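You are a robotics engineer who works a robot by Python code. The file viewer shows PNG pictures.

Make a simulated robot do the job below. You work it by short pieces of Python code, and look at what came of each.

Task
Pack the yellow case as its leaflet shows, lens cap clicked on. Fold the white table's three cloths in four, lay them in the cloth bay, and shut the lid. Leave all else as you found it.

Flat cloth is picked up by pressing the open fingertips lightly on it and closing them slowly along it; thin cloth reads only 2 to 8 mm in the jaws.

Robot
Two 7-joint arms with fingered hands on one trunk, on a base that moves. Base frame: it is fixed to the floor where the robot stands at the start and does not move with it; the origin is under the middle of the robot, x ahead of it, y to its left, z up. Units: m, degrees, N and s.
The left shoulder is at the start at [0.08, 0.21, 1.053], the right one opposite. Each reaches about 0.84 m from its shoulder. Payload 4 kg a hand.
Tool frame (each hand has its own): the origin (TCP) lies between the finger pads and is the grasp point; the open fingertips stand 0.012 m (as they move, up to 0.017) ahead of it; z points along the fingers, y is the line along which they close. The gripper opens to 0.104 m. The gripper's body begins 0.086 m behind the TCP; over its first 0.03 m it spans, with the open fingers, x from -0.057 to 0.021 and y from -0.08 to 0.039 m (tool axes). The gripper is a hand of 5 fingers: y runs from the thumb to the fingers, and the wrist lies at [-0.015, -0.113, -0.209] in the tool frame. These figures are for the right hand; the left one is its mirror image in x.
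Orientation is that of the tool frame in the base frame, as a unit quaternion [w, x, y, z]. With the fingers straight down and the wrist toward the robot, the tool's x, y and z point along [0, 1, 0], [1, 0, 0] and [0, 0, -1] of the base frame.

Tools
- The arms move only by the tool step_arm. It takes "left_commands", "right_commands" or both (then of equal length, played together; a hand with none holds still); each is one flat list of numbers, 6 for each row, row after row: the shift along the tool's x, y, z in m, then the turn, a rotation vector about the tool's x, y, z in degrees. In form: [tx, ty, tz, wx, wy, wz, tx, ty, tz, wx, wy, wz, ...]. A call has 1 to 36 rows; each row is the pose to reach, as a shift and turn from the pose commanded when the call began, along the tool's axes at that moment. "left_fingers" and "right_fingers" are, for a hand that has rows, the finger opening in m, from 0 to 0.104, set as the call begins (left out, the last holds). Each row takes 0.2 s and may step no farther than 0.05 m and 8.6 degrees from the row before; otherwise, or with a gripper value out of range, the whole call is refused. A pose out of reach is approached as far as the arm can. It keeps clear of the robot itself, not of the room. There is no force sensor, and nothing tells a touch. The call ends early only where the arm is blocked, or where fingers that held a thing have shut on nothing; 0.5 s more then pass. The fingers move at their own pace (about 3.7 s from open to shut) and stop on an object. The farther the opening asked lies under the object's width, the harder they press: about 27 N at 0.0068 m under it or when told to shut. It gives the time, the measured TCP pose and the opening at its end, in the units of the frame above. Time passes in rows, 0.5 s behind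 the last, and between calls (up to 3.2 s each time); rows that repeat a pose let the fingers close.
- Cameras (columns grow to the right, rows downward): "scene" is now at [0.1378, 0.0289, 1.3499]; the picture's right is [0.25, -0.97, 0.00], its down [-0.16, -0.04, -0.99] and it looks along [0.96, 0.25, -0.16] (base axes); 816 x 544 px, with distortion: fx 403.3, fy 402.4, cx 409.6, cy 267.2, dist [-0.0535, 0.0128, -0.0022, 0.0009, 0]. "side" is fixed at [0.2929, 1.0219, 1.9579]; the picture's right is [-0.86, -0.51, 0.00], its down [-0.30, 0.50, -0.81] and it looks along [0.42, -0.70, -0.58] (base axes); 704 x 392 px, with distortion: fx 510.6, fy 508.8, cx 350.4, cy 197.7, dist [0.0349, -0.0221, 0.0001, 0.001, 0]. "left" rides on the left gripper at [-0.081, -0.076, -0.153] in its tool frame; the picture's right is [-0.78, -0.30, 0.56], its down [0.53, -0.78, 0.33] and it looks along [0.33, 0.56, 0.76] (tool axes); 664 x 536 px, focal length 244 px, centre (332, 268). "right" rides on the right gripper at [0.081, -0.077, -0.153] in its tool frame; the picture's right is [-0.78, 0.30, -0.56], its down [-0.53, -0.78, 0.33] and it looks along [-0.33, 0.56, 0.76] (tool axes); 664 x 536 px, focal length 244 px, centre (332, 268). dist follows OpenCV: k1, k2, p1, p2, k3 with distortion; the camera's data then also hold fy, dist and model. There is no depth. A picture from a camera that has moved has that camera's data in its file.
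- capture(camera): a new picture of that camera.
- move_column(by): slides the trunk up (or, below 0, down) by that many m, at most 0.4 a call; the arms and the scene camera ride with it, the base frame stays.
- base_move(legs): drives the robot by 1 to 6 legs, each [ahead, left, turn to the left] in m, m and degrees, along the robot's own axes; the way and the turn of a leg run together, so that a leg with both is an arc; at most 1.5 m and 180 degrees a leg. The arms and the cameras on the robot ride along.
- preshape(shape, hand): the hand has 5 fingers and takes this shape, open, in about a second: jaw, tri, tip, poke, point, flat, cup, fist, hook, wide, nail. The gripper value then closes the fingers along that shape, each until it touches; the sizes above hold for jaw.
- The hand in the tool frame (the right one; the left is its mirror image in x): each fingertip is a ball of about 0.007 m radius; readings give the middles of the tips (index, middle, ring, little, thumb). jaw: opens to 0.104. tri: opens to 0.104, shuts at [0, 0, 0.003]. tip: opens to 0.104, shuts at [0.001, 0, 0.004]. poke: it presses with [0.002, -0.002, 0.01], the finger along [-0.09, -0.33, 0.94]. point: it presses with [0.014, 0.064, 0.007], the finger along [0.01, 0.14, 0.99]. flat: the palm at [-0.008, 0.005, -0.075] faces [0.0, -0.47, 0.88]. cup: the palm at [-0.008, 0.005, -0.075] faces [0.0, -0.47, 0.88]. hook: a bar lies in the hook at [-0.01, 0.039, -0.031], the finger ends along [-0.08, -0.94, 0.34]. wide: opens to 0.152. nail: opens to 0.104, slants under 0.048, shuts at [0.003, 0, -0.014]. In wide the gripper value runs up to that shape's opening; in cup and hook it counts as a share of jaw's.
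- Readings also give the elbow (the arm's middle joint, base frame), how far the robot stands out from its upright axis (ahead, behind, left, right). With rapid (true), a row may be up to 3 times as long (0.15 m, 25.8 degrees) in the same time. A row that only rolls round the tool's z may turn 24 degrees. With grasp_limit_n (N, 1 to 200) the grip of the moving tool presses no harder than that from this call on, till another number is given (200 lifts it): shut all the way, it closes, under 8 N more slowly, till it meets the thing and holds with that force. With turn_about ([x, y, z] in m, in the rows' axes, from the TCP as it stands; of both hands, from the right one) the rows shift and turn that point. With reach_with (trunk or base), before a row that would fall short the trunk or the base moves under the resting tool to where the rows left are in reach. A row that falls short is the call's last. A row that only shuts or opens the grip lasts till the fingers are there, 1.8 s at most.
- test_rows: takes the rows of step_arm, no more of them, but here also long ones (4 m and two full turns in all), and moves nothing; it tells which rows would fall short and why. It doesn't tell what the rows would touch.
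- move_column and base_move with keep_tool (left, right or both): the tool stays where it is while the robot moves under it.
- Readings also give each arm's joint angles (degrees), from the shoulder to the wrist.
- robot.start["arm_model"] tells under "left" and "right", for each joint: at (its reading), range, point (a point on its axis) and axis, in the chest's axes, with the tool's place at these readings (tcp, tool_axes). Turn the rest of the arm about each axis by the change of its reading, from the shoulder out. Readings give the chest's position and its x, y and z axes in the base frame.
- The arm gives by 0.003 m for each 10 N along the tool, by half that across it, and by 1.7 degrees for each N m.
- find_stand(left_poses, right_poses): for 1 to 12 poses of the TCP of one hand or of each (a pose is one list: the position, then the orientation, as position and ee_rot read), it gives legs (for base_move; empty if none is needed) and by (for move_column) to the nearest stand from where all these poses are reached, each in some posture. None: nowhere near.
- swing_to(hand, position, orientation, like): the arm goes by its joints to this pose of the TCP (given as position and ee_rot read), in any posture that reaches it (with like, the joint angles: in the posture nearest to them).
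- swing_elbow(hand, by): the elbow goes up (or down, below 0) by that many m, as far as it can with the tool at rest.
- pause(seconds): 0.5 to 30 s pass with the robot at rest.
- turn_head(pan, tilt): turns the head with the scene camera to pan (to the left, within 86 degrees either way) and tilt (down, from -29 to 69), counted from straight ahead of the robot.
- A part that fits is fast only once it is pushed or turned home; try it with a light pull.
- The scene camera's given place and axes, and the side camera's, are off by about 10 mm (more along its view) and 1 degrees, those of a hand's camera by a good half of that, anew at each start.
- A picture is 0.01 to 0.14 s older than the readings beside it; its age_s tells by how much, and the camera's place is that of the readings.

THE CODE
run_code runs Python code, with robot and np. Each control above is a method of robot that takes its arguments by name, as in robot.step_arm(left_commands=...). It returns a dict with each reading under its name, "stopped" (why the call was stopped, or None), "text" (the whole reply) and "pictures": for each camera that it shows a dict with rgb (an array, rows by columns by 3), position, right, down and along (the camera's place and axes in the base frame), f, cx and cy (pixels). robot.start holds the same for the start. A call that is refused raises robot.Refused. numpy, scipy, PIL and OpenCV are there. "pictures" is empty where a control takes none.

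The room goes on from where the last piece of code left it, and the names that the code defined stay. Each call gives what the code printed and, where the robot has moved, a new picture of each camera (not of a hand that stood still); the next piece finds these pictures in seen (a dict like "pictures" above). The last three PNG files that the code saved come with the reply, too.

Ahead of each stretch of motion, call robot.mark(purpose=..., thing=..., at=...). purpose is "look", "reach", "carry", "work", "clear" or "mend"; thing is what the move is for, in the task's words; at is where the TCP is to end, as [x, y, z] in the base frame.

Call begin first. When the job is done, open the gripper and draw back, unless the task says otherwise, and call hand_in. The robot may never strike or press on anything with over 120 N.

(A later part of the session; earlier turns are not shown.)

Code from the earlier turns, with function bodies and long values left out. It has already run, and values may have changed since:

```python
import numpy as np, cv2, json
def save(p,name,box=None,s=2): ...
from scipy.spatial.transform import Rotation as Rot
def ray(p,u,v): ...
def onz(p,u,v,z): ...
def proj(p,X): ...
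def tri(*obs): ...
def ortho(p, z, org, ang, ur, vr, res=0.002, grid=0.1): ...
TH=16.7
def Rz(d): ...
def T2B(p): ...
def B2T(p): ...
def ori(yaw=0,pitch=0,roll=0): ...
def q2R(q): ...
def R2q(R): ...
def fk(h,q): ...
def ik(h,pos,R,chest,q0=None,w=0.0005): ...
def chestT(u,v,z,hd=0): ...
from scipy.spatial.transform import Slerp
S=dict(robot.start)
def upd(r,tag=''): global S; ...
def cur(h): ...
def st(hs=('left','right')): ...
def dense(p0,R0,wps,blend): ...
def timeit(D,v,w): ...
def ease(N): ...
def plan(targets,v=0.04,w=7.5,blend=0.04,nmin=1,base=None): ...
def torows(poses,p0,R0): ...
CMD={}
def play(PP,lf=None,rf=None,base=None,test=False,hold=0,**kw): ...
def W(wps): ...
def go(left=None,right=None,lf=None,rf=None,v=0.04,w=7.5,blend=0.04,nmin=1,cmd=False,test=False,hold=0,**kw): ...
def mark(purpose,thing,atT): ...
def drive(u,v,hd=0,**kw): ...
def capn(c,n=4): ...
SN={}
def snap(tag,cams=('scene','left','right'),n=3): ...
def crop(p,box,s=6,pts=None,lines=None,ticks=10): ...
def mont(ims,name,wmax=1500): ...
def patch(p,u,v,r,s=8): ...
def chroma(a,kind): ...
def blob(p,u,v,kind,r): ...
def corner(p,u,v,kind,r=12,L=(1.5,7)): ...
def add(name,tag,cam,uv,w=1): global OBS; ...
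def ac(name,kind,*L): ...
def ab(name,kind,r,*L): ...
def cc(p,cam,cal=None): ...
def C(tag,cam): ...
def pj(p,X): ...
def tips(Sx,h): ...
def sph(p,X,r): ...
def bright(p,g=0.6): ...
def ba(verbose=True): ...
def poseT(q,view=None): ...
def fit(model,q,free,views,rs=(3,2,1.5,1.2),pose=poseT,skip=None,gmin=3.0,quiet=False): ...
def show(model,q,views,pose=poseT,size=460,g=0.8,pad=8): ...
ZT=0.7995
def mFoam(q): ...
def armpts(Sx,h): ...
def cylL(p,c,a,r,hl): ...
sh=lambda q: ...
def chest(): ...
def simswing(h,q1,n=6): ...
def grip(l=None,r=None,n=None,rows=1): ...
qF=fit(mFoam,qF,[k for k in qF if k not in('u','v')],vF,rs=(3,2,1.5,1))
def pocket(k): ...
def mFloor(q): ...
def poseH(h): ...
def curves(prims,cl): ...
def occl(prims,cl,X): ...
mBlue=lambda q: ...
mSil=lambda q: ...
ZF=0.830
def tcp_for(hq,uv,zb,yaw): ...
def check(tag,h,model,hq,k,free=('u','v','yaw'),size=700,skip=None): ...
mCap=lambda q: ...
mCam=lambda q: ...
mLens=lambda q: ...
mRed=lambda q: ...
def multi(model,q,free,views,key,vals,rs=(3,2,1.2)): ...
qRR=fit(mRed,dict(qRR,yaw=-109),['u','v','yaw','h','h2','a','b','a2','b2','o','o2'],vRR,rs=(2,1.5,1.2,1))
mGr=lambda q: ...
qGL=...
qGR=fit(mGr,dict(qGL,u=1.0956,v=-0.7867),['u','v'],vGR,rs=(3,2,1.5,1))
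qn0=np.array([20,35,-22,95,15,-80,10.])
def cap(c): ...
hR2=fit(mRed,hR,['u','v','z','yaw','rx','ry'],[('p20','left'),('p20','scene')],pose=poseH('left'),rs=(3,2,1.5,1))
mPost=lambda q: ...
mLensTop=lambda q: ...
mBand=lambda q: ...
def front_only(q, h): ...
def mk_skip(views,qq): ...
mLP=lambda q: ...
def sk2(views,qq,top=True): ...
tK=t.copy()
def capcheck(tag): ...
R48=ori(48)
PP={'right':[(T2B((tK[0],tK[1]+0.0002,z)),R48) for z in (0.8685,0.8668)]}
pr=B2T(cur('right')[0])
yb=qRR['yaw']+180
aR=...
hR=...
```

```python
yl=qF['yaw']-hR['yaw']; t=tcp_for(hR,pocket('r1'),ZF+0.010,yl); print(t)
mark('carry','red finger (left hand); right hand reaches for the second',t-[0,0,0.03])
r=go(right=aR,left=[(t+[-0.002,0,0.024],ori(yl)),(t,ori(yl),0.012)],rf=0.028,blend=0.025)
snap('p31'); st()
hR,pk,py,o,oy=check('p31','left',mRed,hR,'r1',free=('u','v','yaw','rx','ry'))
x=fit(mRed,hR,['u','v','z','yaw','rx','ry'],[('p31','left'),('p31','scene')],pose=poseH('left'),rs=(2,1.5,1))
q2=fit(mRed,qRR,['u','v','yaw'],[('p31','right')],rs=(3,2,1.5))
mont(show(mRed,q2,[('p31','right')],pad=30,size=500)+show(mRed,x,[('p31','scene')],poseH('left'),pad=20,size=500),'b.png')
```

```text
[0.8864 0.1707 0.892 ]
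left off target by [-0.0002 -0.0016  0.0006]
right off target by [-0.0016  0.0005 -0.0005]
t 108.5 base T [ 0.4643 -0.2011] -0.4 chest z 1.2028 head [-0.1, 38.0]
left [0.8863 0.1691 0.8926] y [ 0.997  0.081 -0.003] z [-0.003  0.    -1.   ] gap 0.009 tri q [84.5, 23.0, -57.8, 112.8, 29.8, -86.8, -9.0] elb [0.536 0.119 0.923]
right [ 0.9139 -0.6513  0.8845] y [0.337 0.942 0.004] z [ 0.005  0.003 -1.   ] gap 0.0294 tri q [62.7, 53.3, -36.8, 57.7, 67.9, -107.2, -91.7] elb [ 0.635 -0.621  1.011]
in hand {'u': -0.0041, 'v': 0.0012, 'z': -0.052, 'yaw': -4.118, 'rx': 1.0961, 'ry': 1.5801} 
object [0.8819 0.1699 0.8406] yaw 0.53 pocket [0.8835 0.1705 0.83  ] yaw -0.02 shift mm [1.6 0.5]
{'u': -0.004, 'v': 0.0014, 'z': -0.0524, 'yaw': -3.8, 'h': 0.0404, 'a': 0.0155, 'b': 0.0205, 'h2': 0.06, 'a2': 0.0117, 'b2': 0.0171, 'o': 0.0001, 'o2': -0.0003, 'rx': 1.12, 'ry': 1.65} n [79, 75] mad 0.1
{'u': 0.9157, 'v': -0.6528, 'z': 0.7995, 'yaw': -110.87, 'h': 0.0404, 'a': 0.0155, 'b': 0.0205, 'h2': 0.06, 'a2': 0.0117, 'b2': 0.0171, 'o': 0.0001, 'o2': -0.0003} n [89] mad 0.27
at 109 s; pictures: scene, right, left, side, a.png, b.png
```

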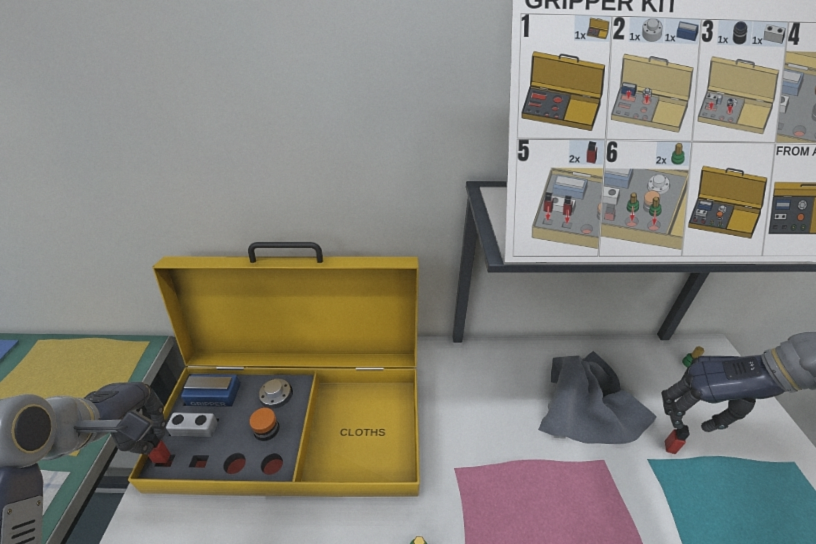

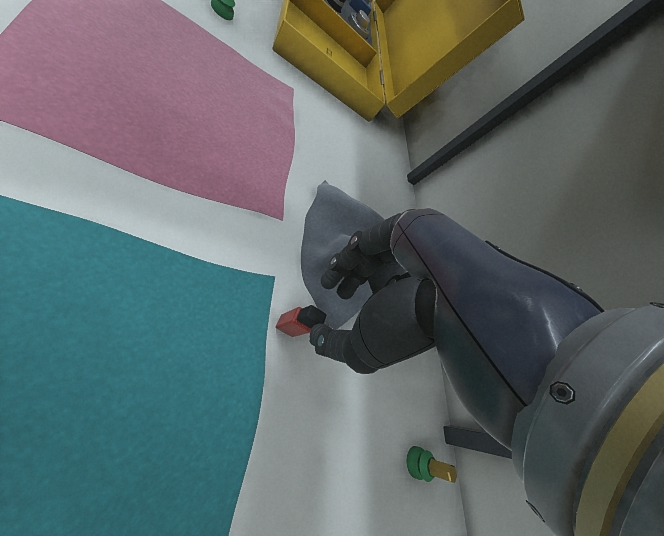

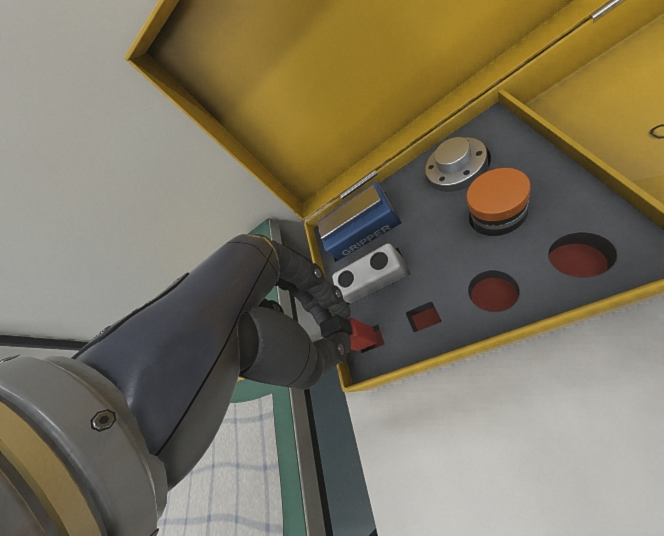

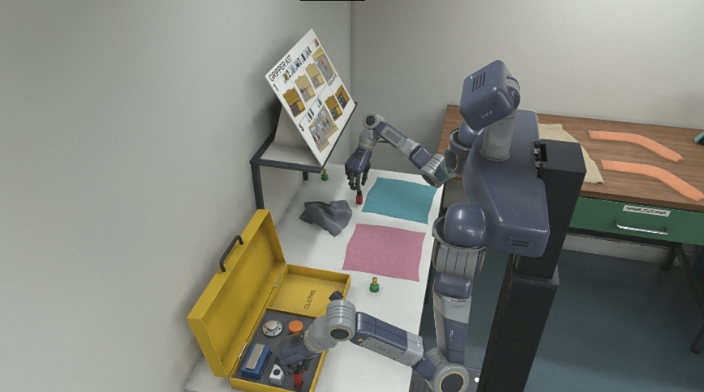

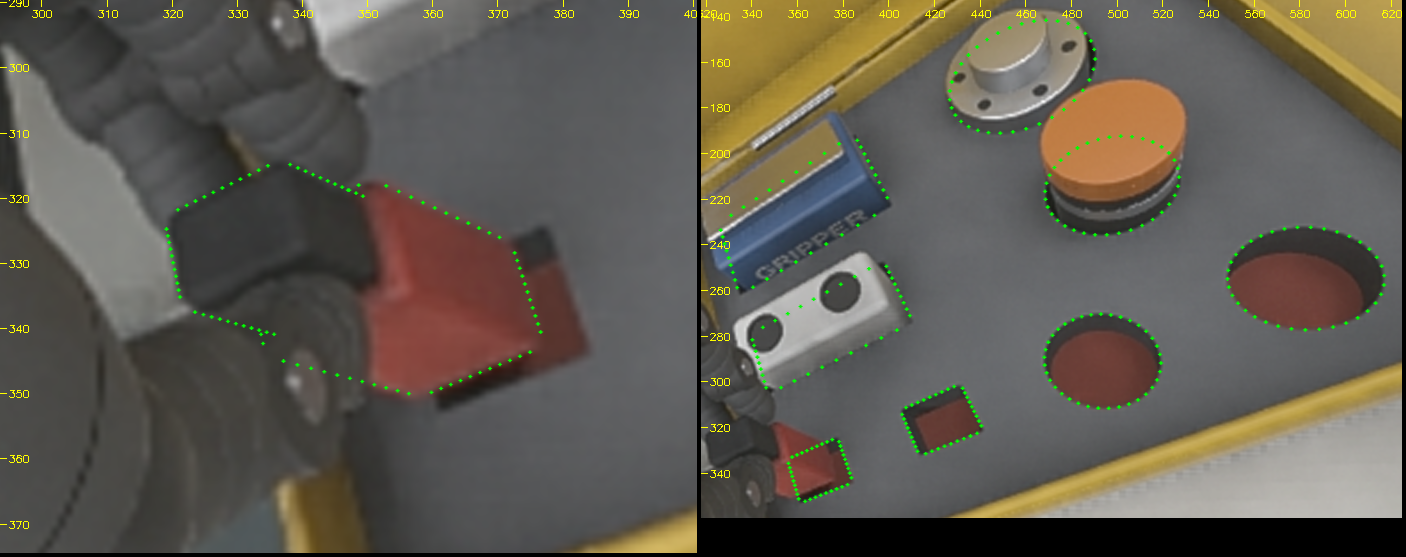

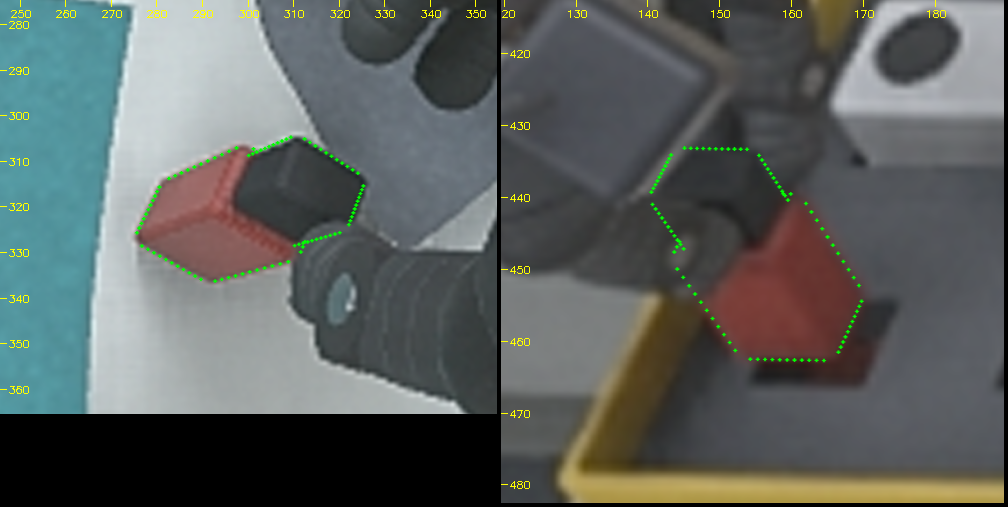

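```python
t=B2T(cur('left')[0])+[0.0014,0.0006,0]; qRR=q2; yb=qRR['yaw']+180+0.5
tr=np.array([qRR['u'],qRR['v'],0.8535])+Rz(yb)@[0.001,0,0]
mark('carry','red finger',(t[0],t[1],0.863))
r=go(left=[((t[0],t[1],0.886),ori(4.2)),((t[0],t[1],0.863),ori(4.2))],right=[((tr[0],tr[1],0.875),ori(yb)),(tr,ori(yb))],v=0.007,blend=0.003)
snap('p32'); st()
x=fit(mRed,hR,['u','v','z','yaw','rx','ry'],[('p32','left'),('p32','scene')],pose=poseH('left'),rs=(2,1.5,1),skip={v:(lambda a,X:X[:,2]<0.022) for v in [('p32','left'),('p32','scene')]})
mont(show(mRed,hR,[('p32','left'),('p32','scene')],poseH('left'),pad=20,size=480)+show(mRed,qRR,[('p32','right')],pad=25,size=480),'a.png')
```

```text
t 110.3 base T [ 0.4643 -0.2011] -0.4 chest z 1.2028 head [-0.1, 38.0]
left [0.8876 0.1702 0.8634] y [ 0.997  0.081 -0.002] z [-0.002 -0.001 -1.   ] gap 0.009 tri q [86.7, 18.0, -59.2, 110.0, 26.9, -82.4, -13.7] elb [0.531 0.095 0.914]
right [ 0.9161 -0.6519  0.8535] y [ 0.344  0.939 -0.006] z [-0.004 -0.005 -1.   ] gap 0.0294 tri q [62.0, 51.5, -37.6, 54.5, 65.8, -103.7, -94.5] elb [ 0.635 -0.614  1.004]
{'u': -0.0035, 'v': 0.0013, 'z': -0.0538, 'yaw': -6.49, 'h': 0.0404, 'a': 0.0155, 'b': 0.0205, 'h2': 0.06, 'a2': 0.0117, 'b2': 0.0171, 'o': 0.0001, 'o2': -0.0003, 'rx': -0.3, 'ry': 1.8} n [45, 47] mad 0.14
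at 110 s; pictures: scene, right, left, side, a.png
```

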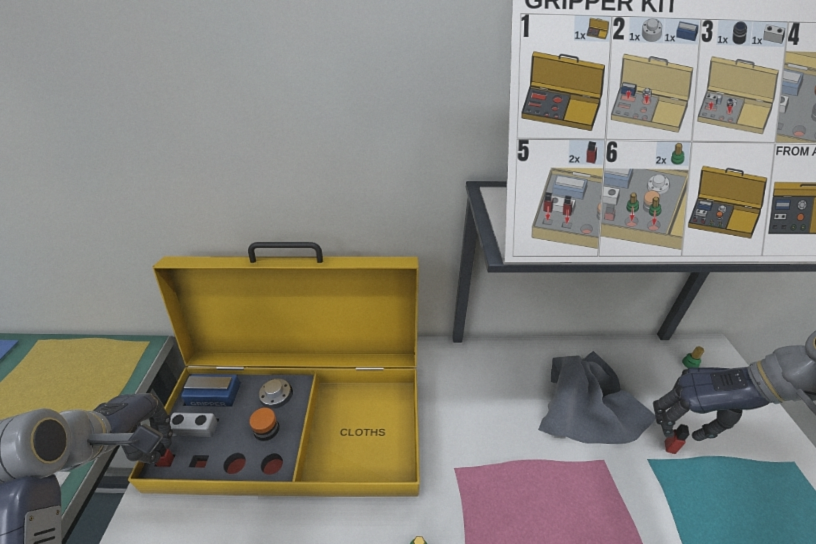

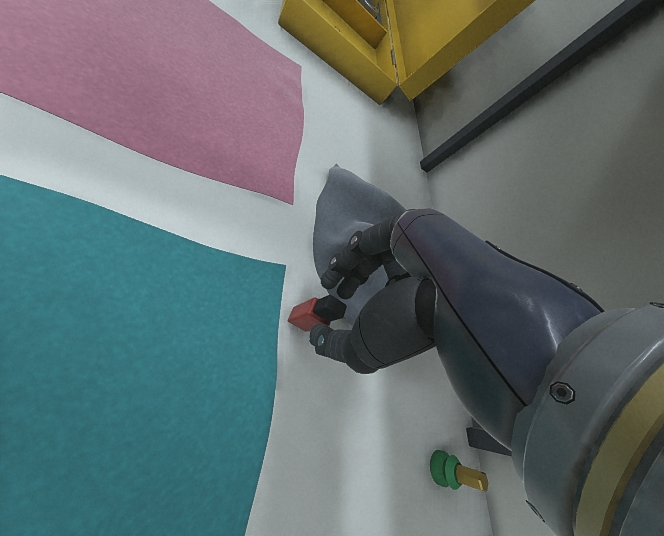

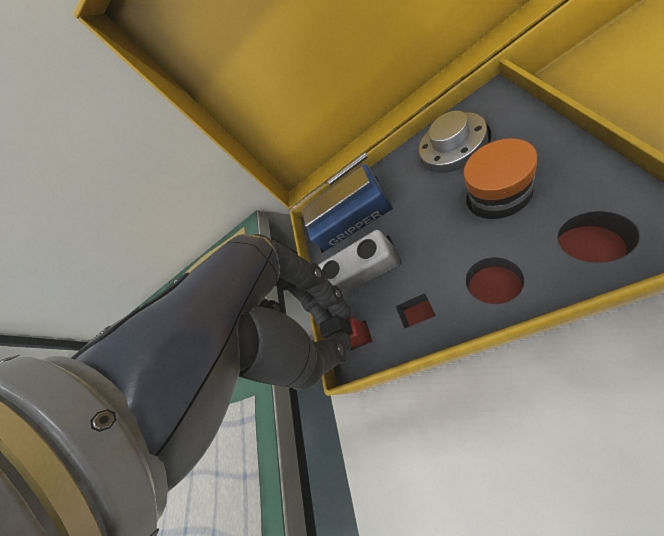

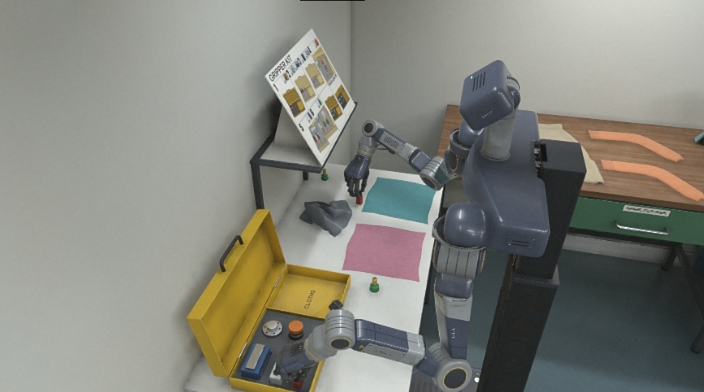

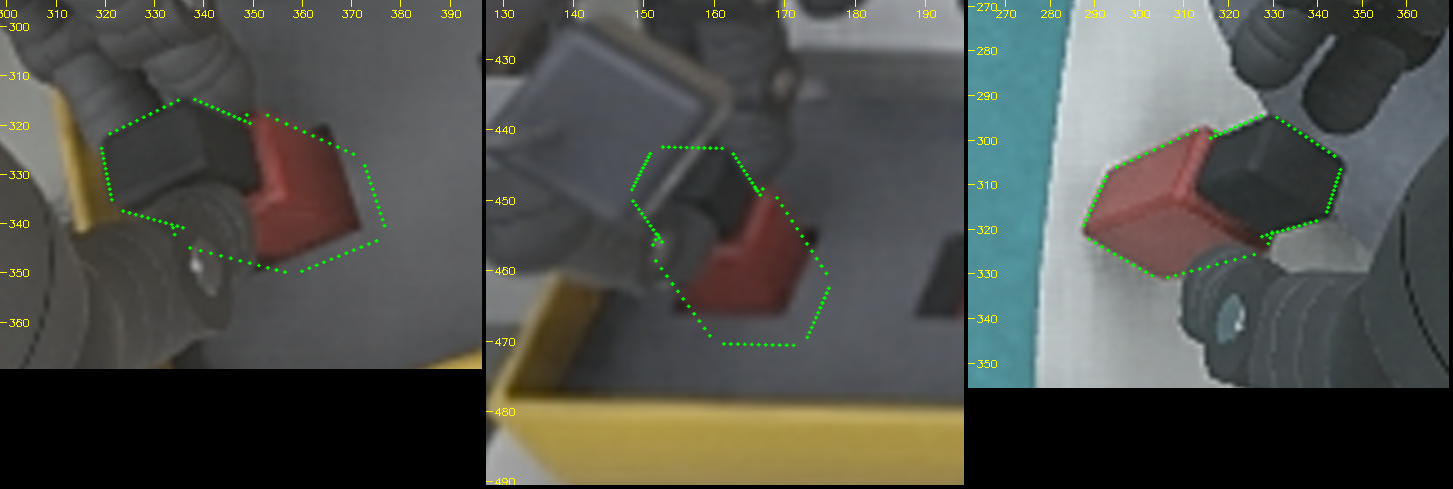

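```python
mark('reach','second red finger',B2T(cur('right')[0]))
grip(l=0.026,r=0,n=8); snap('p33',('right',))
zr=ZT-B2T(cur('right')[0])[2]
hR=fit(mRed,dict(qRR,u=-0.001,v=0,z=zr,yaw=0,rx=0,ry=0),['u','v','yaw'],[('p33','right')],pose=poseH('right'),rs=(3,2,1.5,1))
mont(show(mRed,hR,[('p33','right')],poseH('right'),size=500,pad=25),'b.png')
if 0.006<S['right_finger_gap']<0.014:
    yr=-hR['yaw']; t=tcp_for(hR,pocket('r2'),ZF+0.010,yr); print(t,yr)
    pl=B2T(cur('left')[0]); pr=B2T(cur('right')[0])
    mark('carry','second red finger',t-[0,0,0.03])
    a=dict(left=[(pl+[0,0,0.045],ori(4),0.02),((0.80,0.37,0.915),ori(5))],right=[(pr+[0,0,0.035],ori(yb),0.025),((0.88,-0.45,0.92),ori(50)),(t+[0,-0.02,0.045],ori(yr)),(t+[0,0,0.02],ori(yr),0.02),(t,ori(yr),0.012)])
    r=go(**a,blend=0.025,test=True)
```

```text
left gap 0.0261 [[-0.0077, 0.0201, 0.0047], [0.0086, 0.0199, 0.0028], [0.0005, -0.0208, 0.0026]] [0.8876 0.1701 0.8631]
right gap 0.0087 [[0.0092, 0.0111, 0.0044], [-0.0086, 0.011, 0.0037], [-0.0002, -0.0118, 0.003]] [ 0.916  -0.6522  0.8531]
{'u': -0.0006, 'v': 0.0, 'z': np.float64(-0.0536), 'yaw': -0.26, 'h': 0.0404, 'a': 0.0155, 'b': 0.0205, 'h2': 0.06, 'a2': 0.0117, 'b2': 0.0171, 'o': 0.0001, 'o2': -0.0003, 'rx': 0, 'ry': 0} n [76] mad 0.17
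[0.884  0.1168 0.8936] 0.2568698880645125
25 rows; every row is in reach
left fingertips at the last pose, as now bent (base frame): [[0.682, 0.585, 0.91], [0.676, 0.601, 0.911], [0.644, 0.606, 0.969], [0.639, 0.617, 0.976], [0.641, 0.578, 0.911]]
right fingertips at the last pose, as now bent (base frame): [[0.822, 0.378, 0.892], [0.827, 0.361, 0.892], [0.815, 0.34, 0.957], [0.817, 0.329, 0.963], [0.803, 0.363, 0.893]]
at 112 s; pictures: scene, right, left, side, b.png
```

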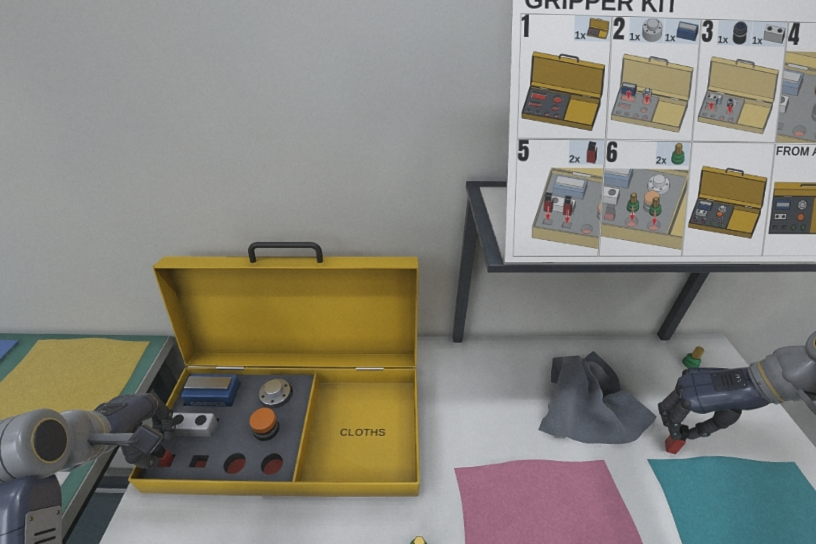

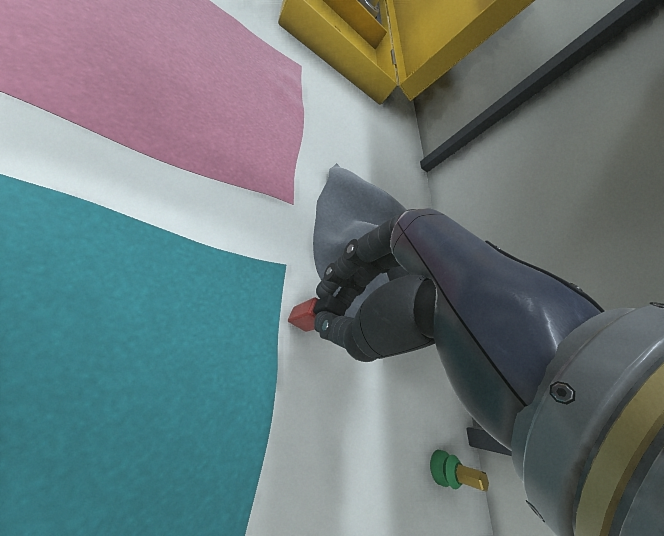

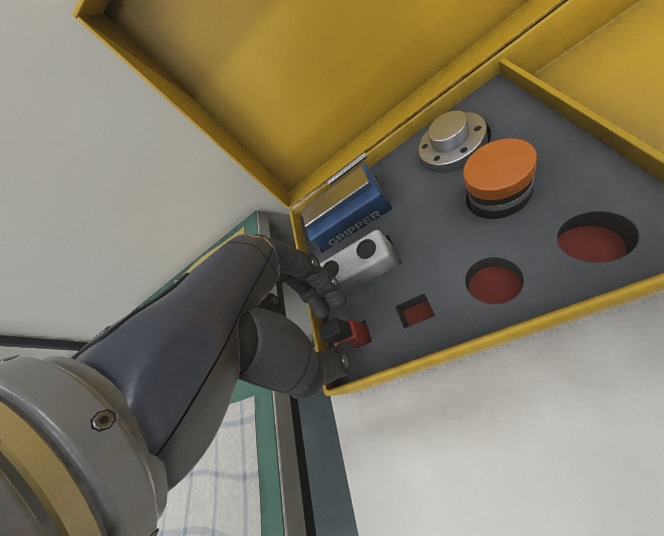

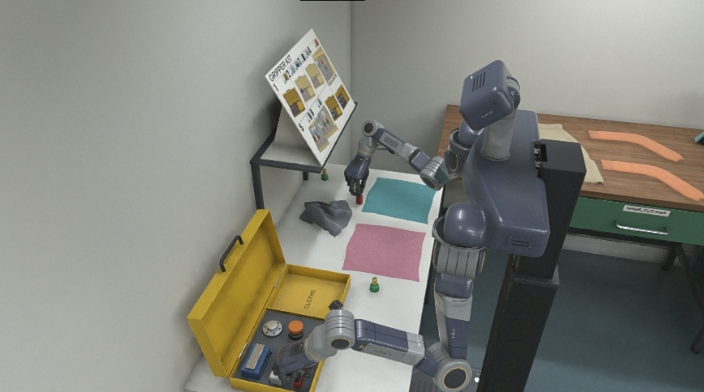

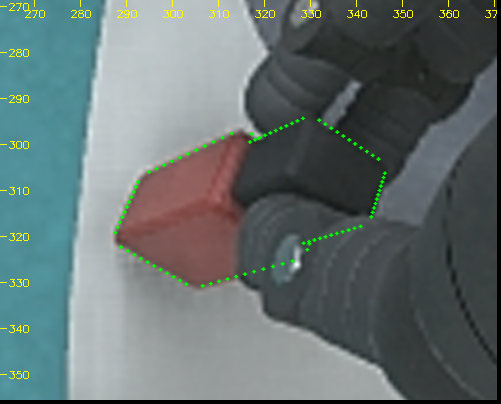

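```python
def plan(targets,v=0.04,w=7.5,blend=0.04,nmin=1,base=None,sync=True,delay={}):
    Ds={};Ns={}
    for h,wps in targets.items():
        p0,R0=(base or {}).get(h) or cur(h)
        D=dense(p0,R0,wps,blend); s=timeit(D,v,w); Ds[h]=(D,s,p0,R0); N=nmin
        while ease(N)[-1]<s[-1]: N+=1
        Ns[h]=N
    out={}
    for h,(D,s,p0,R0) in Ds.items():
        e=ease(max(Ns.values()) if sync else Ns[h]); ss=e/e[-1]*s[-1]
        P_=np.array([d[0] for d in D]); sl=Slerp(s,Rot.from_matrix([d[1] for d in D]))
        out[h]=[(p0,R0)]*delay.get(h,0)+[(np.array([np.interp(x,s,P_[:,k]) for k in range(3)]),sl(min(x,s[-1])).as_matrix()) for x in ss]
    N=max(len(o) for o in out.values())
    return {h:o+[o[-1]]*(N-len(o)) for h,o in out.items()}
def go(left=None,right=None,lf=None,rf=None,v=0.04,w=7.5,blend=0.04,nmin=1,cmd=False,test=False,hold=0,sync=True,delay={},**kw):
    tg={h:W(x) for h,x in (('left',left),('right',right)) if x}
    base={h:CMD[h] for h in tg} if cmd else None
    return play(plan(tg,v,w,blend,nmin,base,sync,delay),lf,rf,base,test,hold,**kw)
r=go(**a,blend=0.025,sync=False)
snap('p34'); st()
hR,pk,py,o,oy=check('p34','right',mRed,hR,'r2',free=('u','v','yaw','rx','ry'))
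x=fit(mRed,hR,['u','v','z','yaw','rx','ry'],[('p34','right'),('p34','left')],pose=poseH('right'),rs=(2,1.5,1))
```

```text
left off target by [ 0.0005  0.0009 -0.0011]
right off target by [ 0.0015 -0.0001  0.0023]
t 118.4 base T [ 0.4643 -0.2011] -0.4 chest z 1.2023 head [-0.1, 38.0]
left [0.8005 0.3709 0.9139] y [0.997 0.081 0.006] z [ 0.006 -0.001 -1.   ] gap 0.0264 tri q [93.5, 38.6, -35.2, 89.5, 50.9, -92.3, -39.1] elb [0.521 0.184 0.958]
right [0.8856 0.1166 0.8959] y [1.    0.002 0.004] z [ 0.004  0.005 -1.   ] gap 0.0087 tri q [-54.2, 68.3, -45.5, 32.7, 5.3, -83.5, 78.1] elb [ 0.714 -0.196  1.079]
in hand {'u': -0.0018, 'v': -0.0, 'z': np.float64(-0.0536), 'yaw': -0.1585, 'rx': 0.7105, 'ry': 0.4346} 
object [0.8839 0.1169 0.8423] yaw -0.02 pocket [0.8831 0.1162 0.83  ] yaw 0.09 shift mm [-0.9 -0.6]
{'u': -0.0014, 'v': -0.0005, 'z': -0.0548, 'yaw': -0.85, 'h': 0.0404, 'a': 0.0155, 'b': 0.0205, 'h2': 0.06, 'a2': 0.0117, 'b2': 0.0171, 'o': 0.0001, 'o2': -0.0003, 'rx': 0.85, 'ry': 0.69} n [79, 58] mad 0.12
at 118 s; pictures: scene, right, left, side, a.png
```

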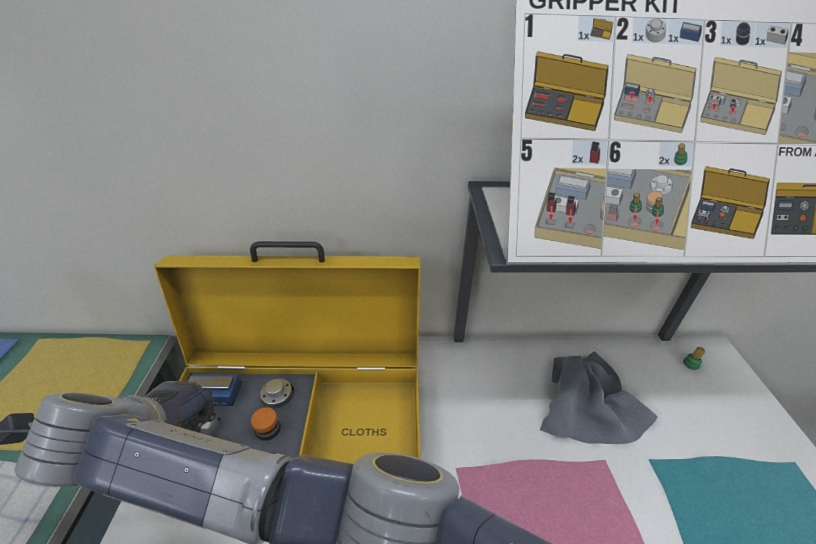

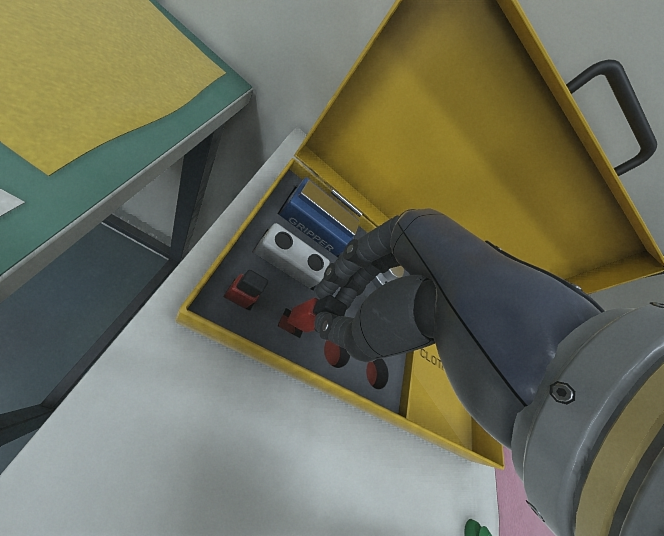

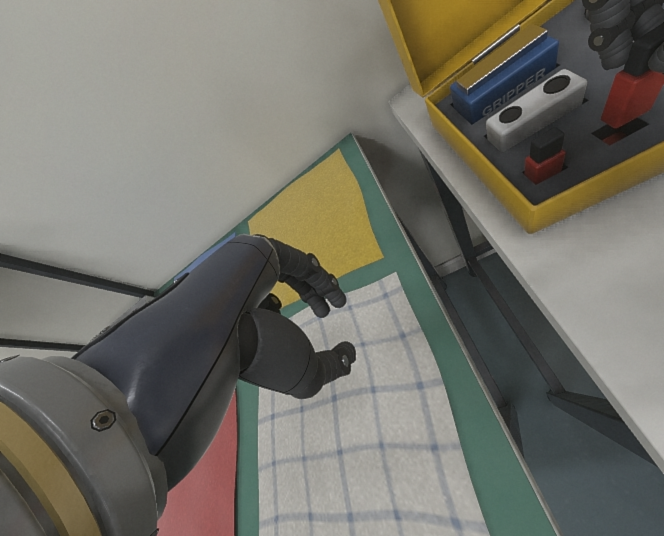

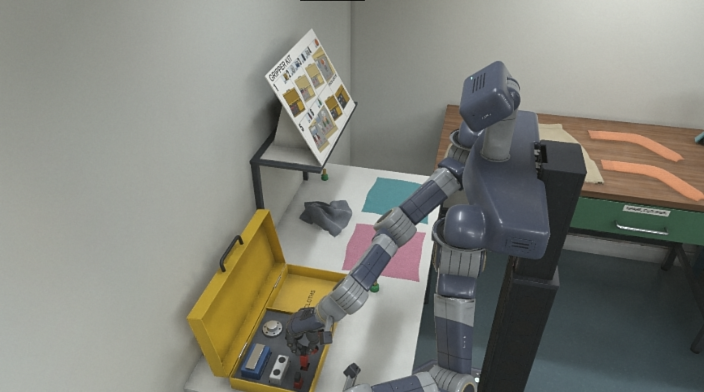

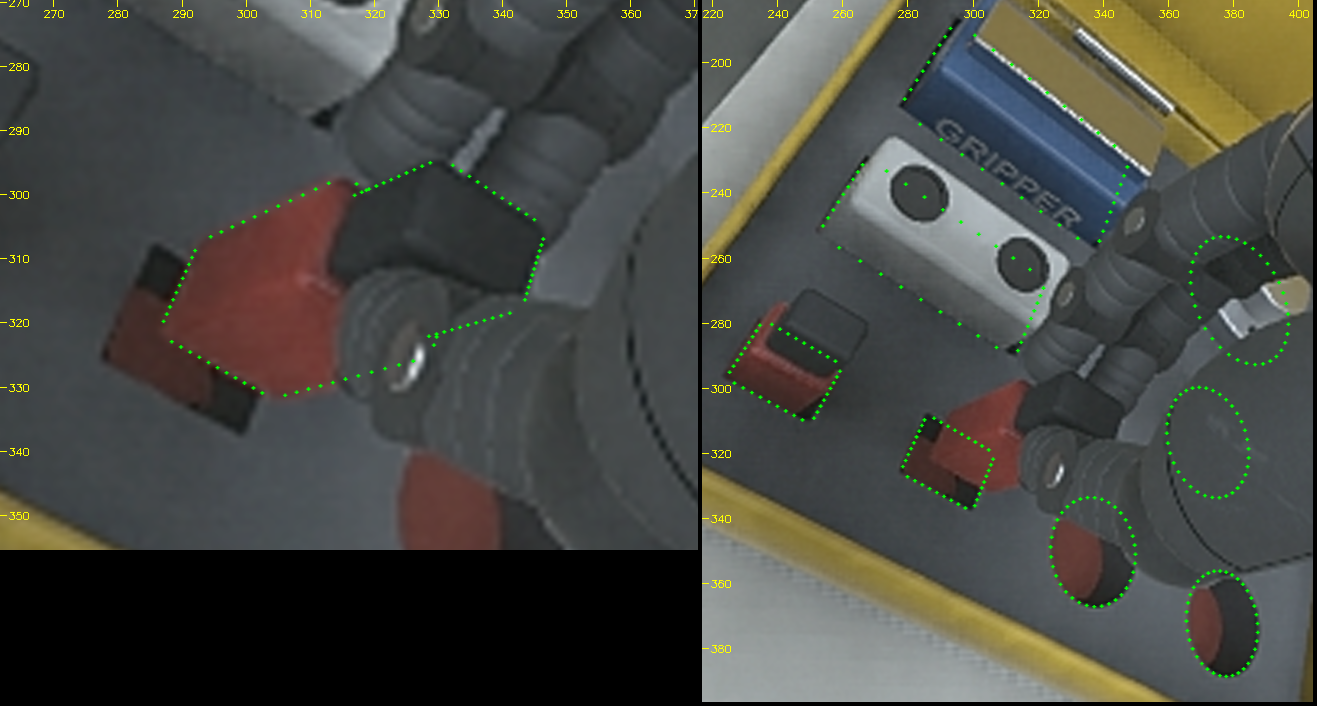

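```python
p,R=cur('right'); t=B2T(p)+[-0.0008,-0.0005,0]
r=go(right=[((t[0],t[1],0.888),R),((t[0],t[1],0.8642),R)],v=0.007,blend=0.003)
snap('p35',('right','left')); st(['right'])
mont(show(mRed,hR,[('p35','right')],poseH('right'),pad=20,size=480)+[crop(bright(SN['p35']['left']),(500,0,664,200),2.5)],'a.png')
mont([ortho(C(*v),0.8466,(0,0),TH,(g['u']-0.02,g['u']+0.02),(g['v']-0.02,g['v']+0.02),0.0001,0.01) for v,g in ((('p14','right'),qGL),(('p7','right'),qGL),(('p12','right'),qGL),(('p32','right'),qGR),(('p31','right'),qGR),(('p31','scene'),qGR),(('p2','scene'),qGR),(('p3','right'),qGR))],'b.png',1700)
```

```text
t 119.8 base T [ 0.4643 -0.2011] -0.4 chest z 1.2023 head [-0.1, 38.0]
right [0.8846 0.1164 0.8647] y [1.    0.002 0.002] z [ 0.002  0.001 -1.   ] gap 0.0087 tri q [-55.4, 66.6, -45.6, 29.2, 4.5, -79.5, 79.7] elb [ 0.706 -0.196  1.07 ]
at 120 s; pictures: scene, right, side, a.png, b.png
```

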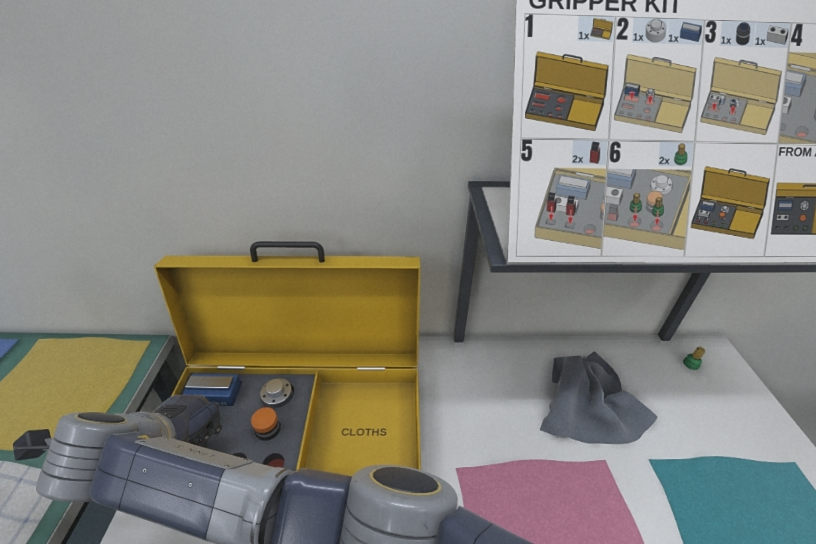

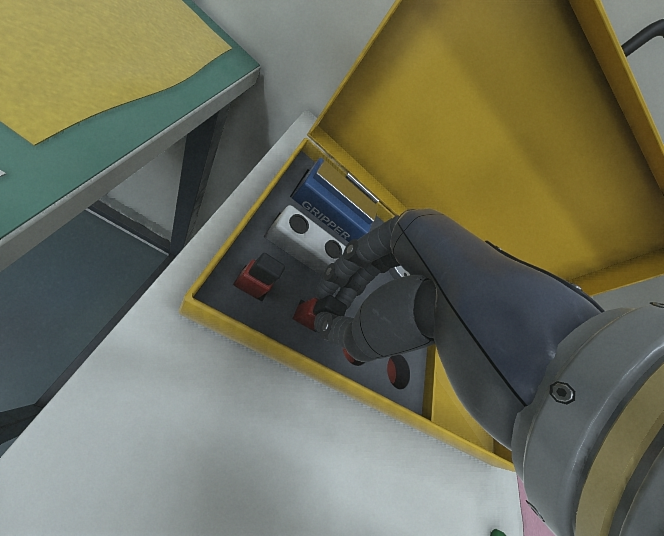

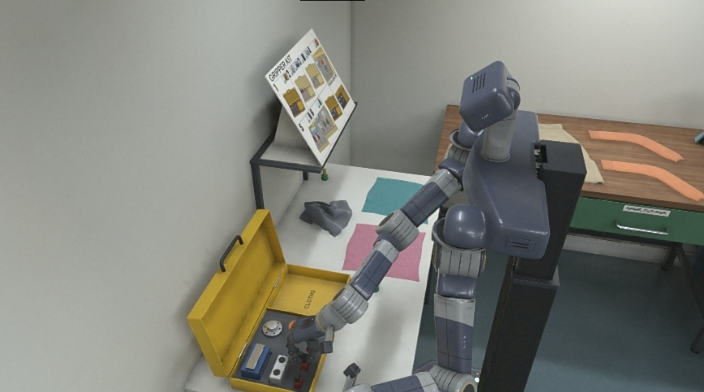

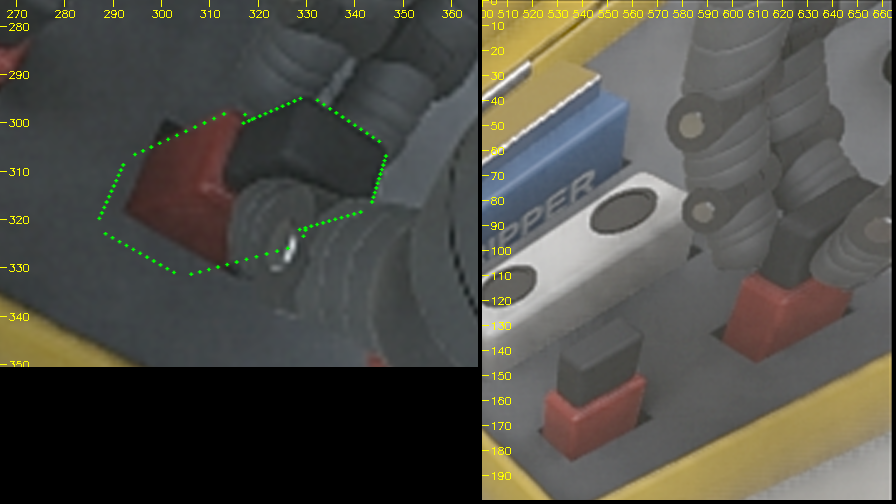

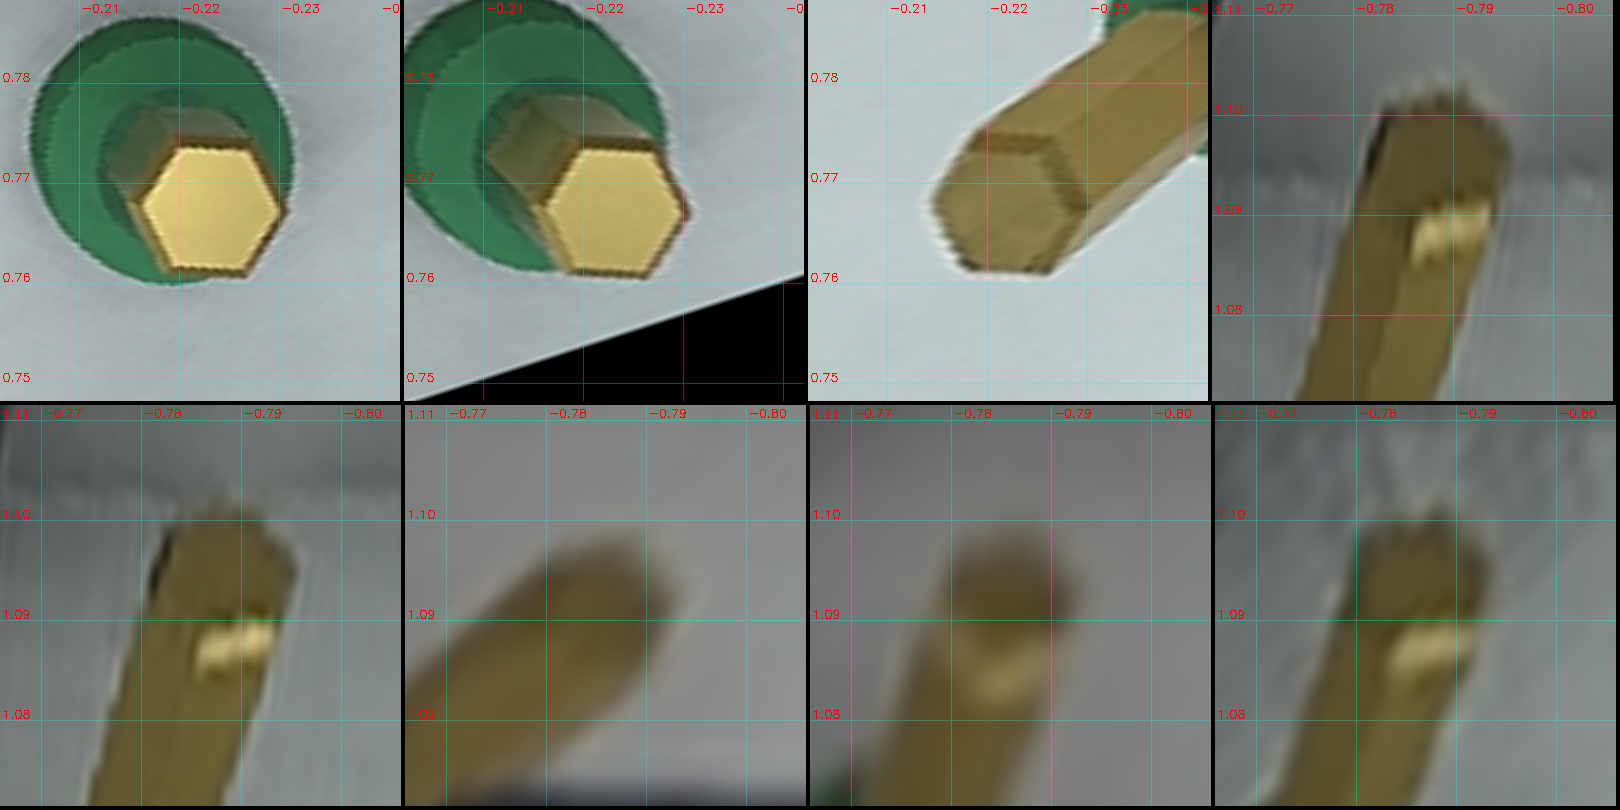

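```python
mark('clear','second red finger',(0.884,0.116,0.905))
grip(r=0.027)
qGL['u'],qGL['v']=0.7676,-0.2226; qGR['u'],qGR['v']=1.0925,-0.7865
pr=B2T(cur('right')[0])
a=dict(right=[(pr+[0,0,0.042],ori(0),0.02),((0.90,-0.3,0.90),ori(-12)),((1.0,-0.68,0.888),ori(-35)),((qGR['u'],qGR['v'],0.885),ori(-43)),((qGR['u'],qGR['v'],0.872),ori(-43),0.012)],
       left=[((0.87,0.06,0.905),ori(-28)),((qGL['u'],qGL['v'],0.89),ori(-61)),((qGL['u'],qGL['v'],0.872),ori(-61),0.012)])
r=go(**a,blend=0.05,sync=False,delay={'left':7},test=True)
```

```text
right gap 0.0261 [[0.0084, 0.0202, 0.0039], [-0.0094, 0.0209, 0.0041], [-0.0001, -0.021, 0.0037]] [0.8844 0.1158 0.8641]
28 rows; every row is in reach
left fingertips at the last pose, as now bent (base frame): [[0.809, -0.012, 0.866], [0.821, 0.0, 0.867], [0.813, 0.03, 0.925], [0.82, 0.039, 0.932], [0.786, 0.022, 0.867]]
right fingertips at the last pose, as now bent (base frame): [[1.295, -0.44, 0.869], [1.287, -0.456, 0.869], [1.256, -0.458, 0.931], [1.249, -0.468, 0.936], [1.254, -0.43, 0.87]]
at 121 s; pictures: scene, right, side
```

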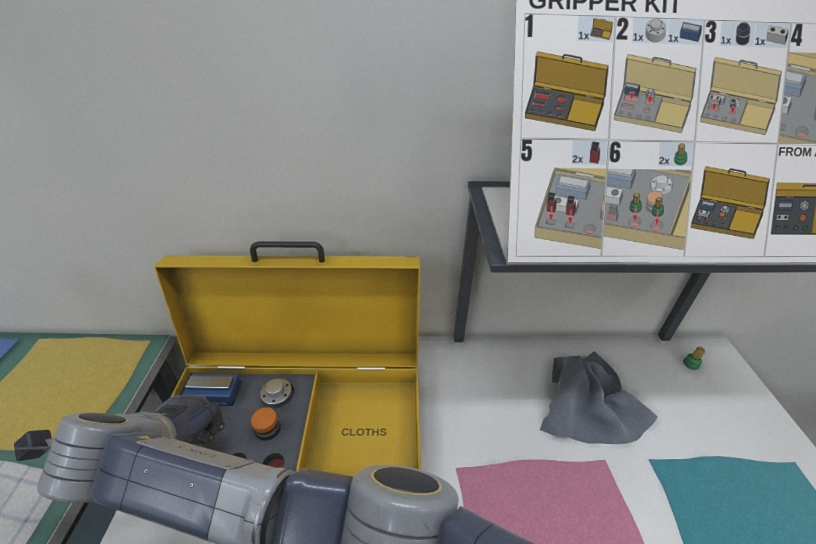

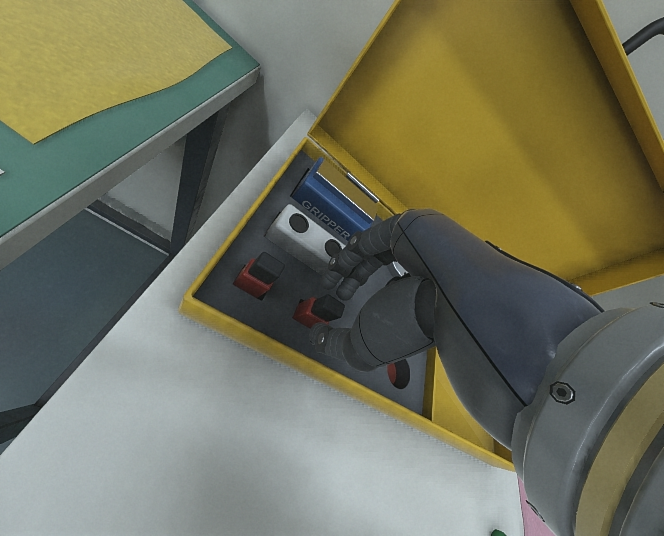

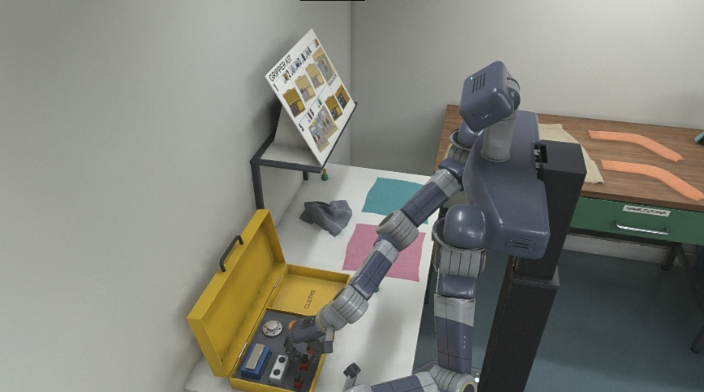

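```python
mark('reach','two green cups (leaflet step 6)',(qGR['u'],qGR['v'],0.872))
r=go(**a,blend=0.05,sync=False,delay={'left':7},lf=0.03,rf=0.03)
snap('p36'); st()
mGr=lambda q:[('cyl',0,0,0,0.009,0.0146,0.001),('cyl',0,0,0.017,0.0225,0.0132,0.0015),('cyl',0,0,0.0225,0.0471,0.0074,0.0005)]
gL=fit(mGr,qGL,['u','v'],[('p36','left')],rs=(3,2,1.5)); gR=fit(mGr,qGR,['u','v'],[('p36','right')],rs=(4,3,2,1.5))
mont(show(mGr,gL,[('p36','left')],pad=25,size=480)+show(mGr,gR,[('p36','right')],pad=25,size=480)+show(mGr,gR,[('p32','right')],pad=10,size=480)+[ortho(C('p36','right'),0.8466,(0,0),TH,(gR['u']-0.02,gR['u']+0.02),(gR['v']-0.02,gR['v']+0.02),0.0001,0.01)],'a.png')
```

```text
left off target by [ 0.0017 -0.0026 -0.0009]
right off target by [0.0005 0.0004 0.0015]
t 128.1 base T [ 0.4643 -0.2011] -0.4 chest z 1.2026 head [-0.1, 38.0]
left [ 0.7693 -0.2252  0.8711] y [ 0.489 -0.872 -0.004] z [-0.     0.004 -1.   ] gap 0.0303 tri q [47.2, 2.2, -83.5, 122.4, 15.9, -87.9, -19.1] elb [0.534 0.031 0.903]
right [ 1.093  -0.7861  0.8735] y [ 0.73  -0.683  0.002] z [ 0.001 -0.002 -1.   ] gap 0.0294 tri q [42.1, 63.1, -29.2, 33.3, 14.1, -57.4, 19.5] elb [ 0.727 -0.592  1.052]
{'u': 0.7688, 'v': -0.2214, 'z': 0.7995, 'h0': 0.0142, 'r0': 0.0144, 'h1': 0.0183, 'h': 0.0186, 'r': 0.0144, 'h2': 0.0471, 'r2': 0.0079} n [153] mad 0.42
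{'u': 1.0905, 'v': -0.7849, 'z': 0.7995, 'h0': 0.0142, 'r0': 0.0144, 'h1': 0.0183, 'h': 0.0186, 'r': 0.0144, 'h2': 0.0471, 'r2': 0.0079} n [159] mad 0.37
at 128 s; pictures: scene, right, left, side, a.png
```

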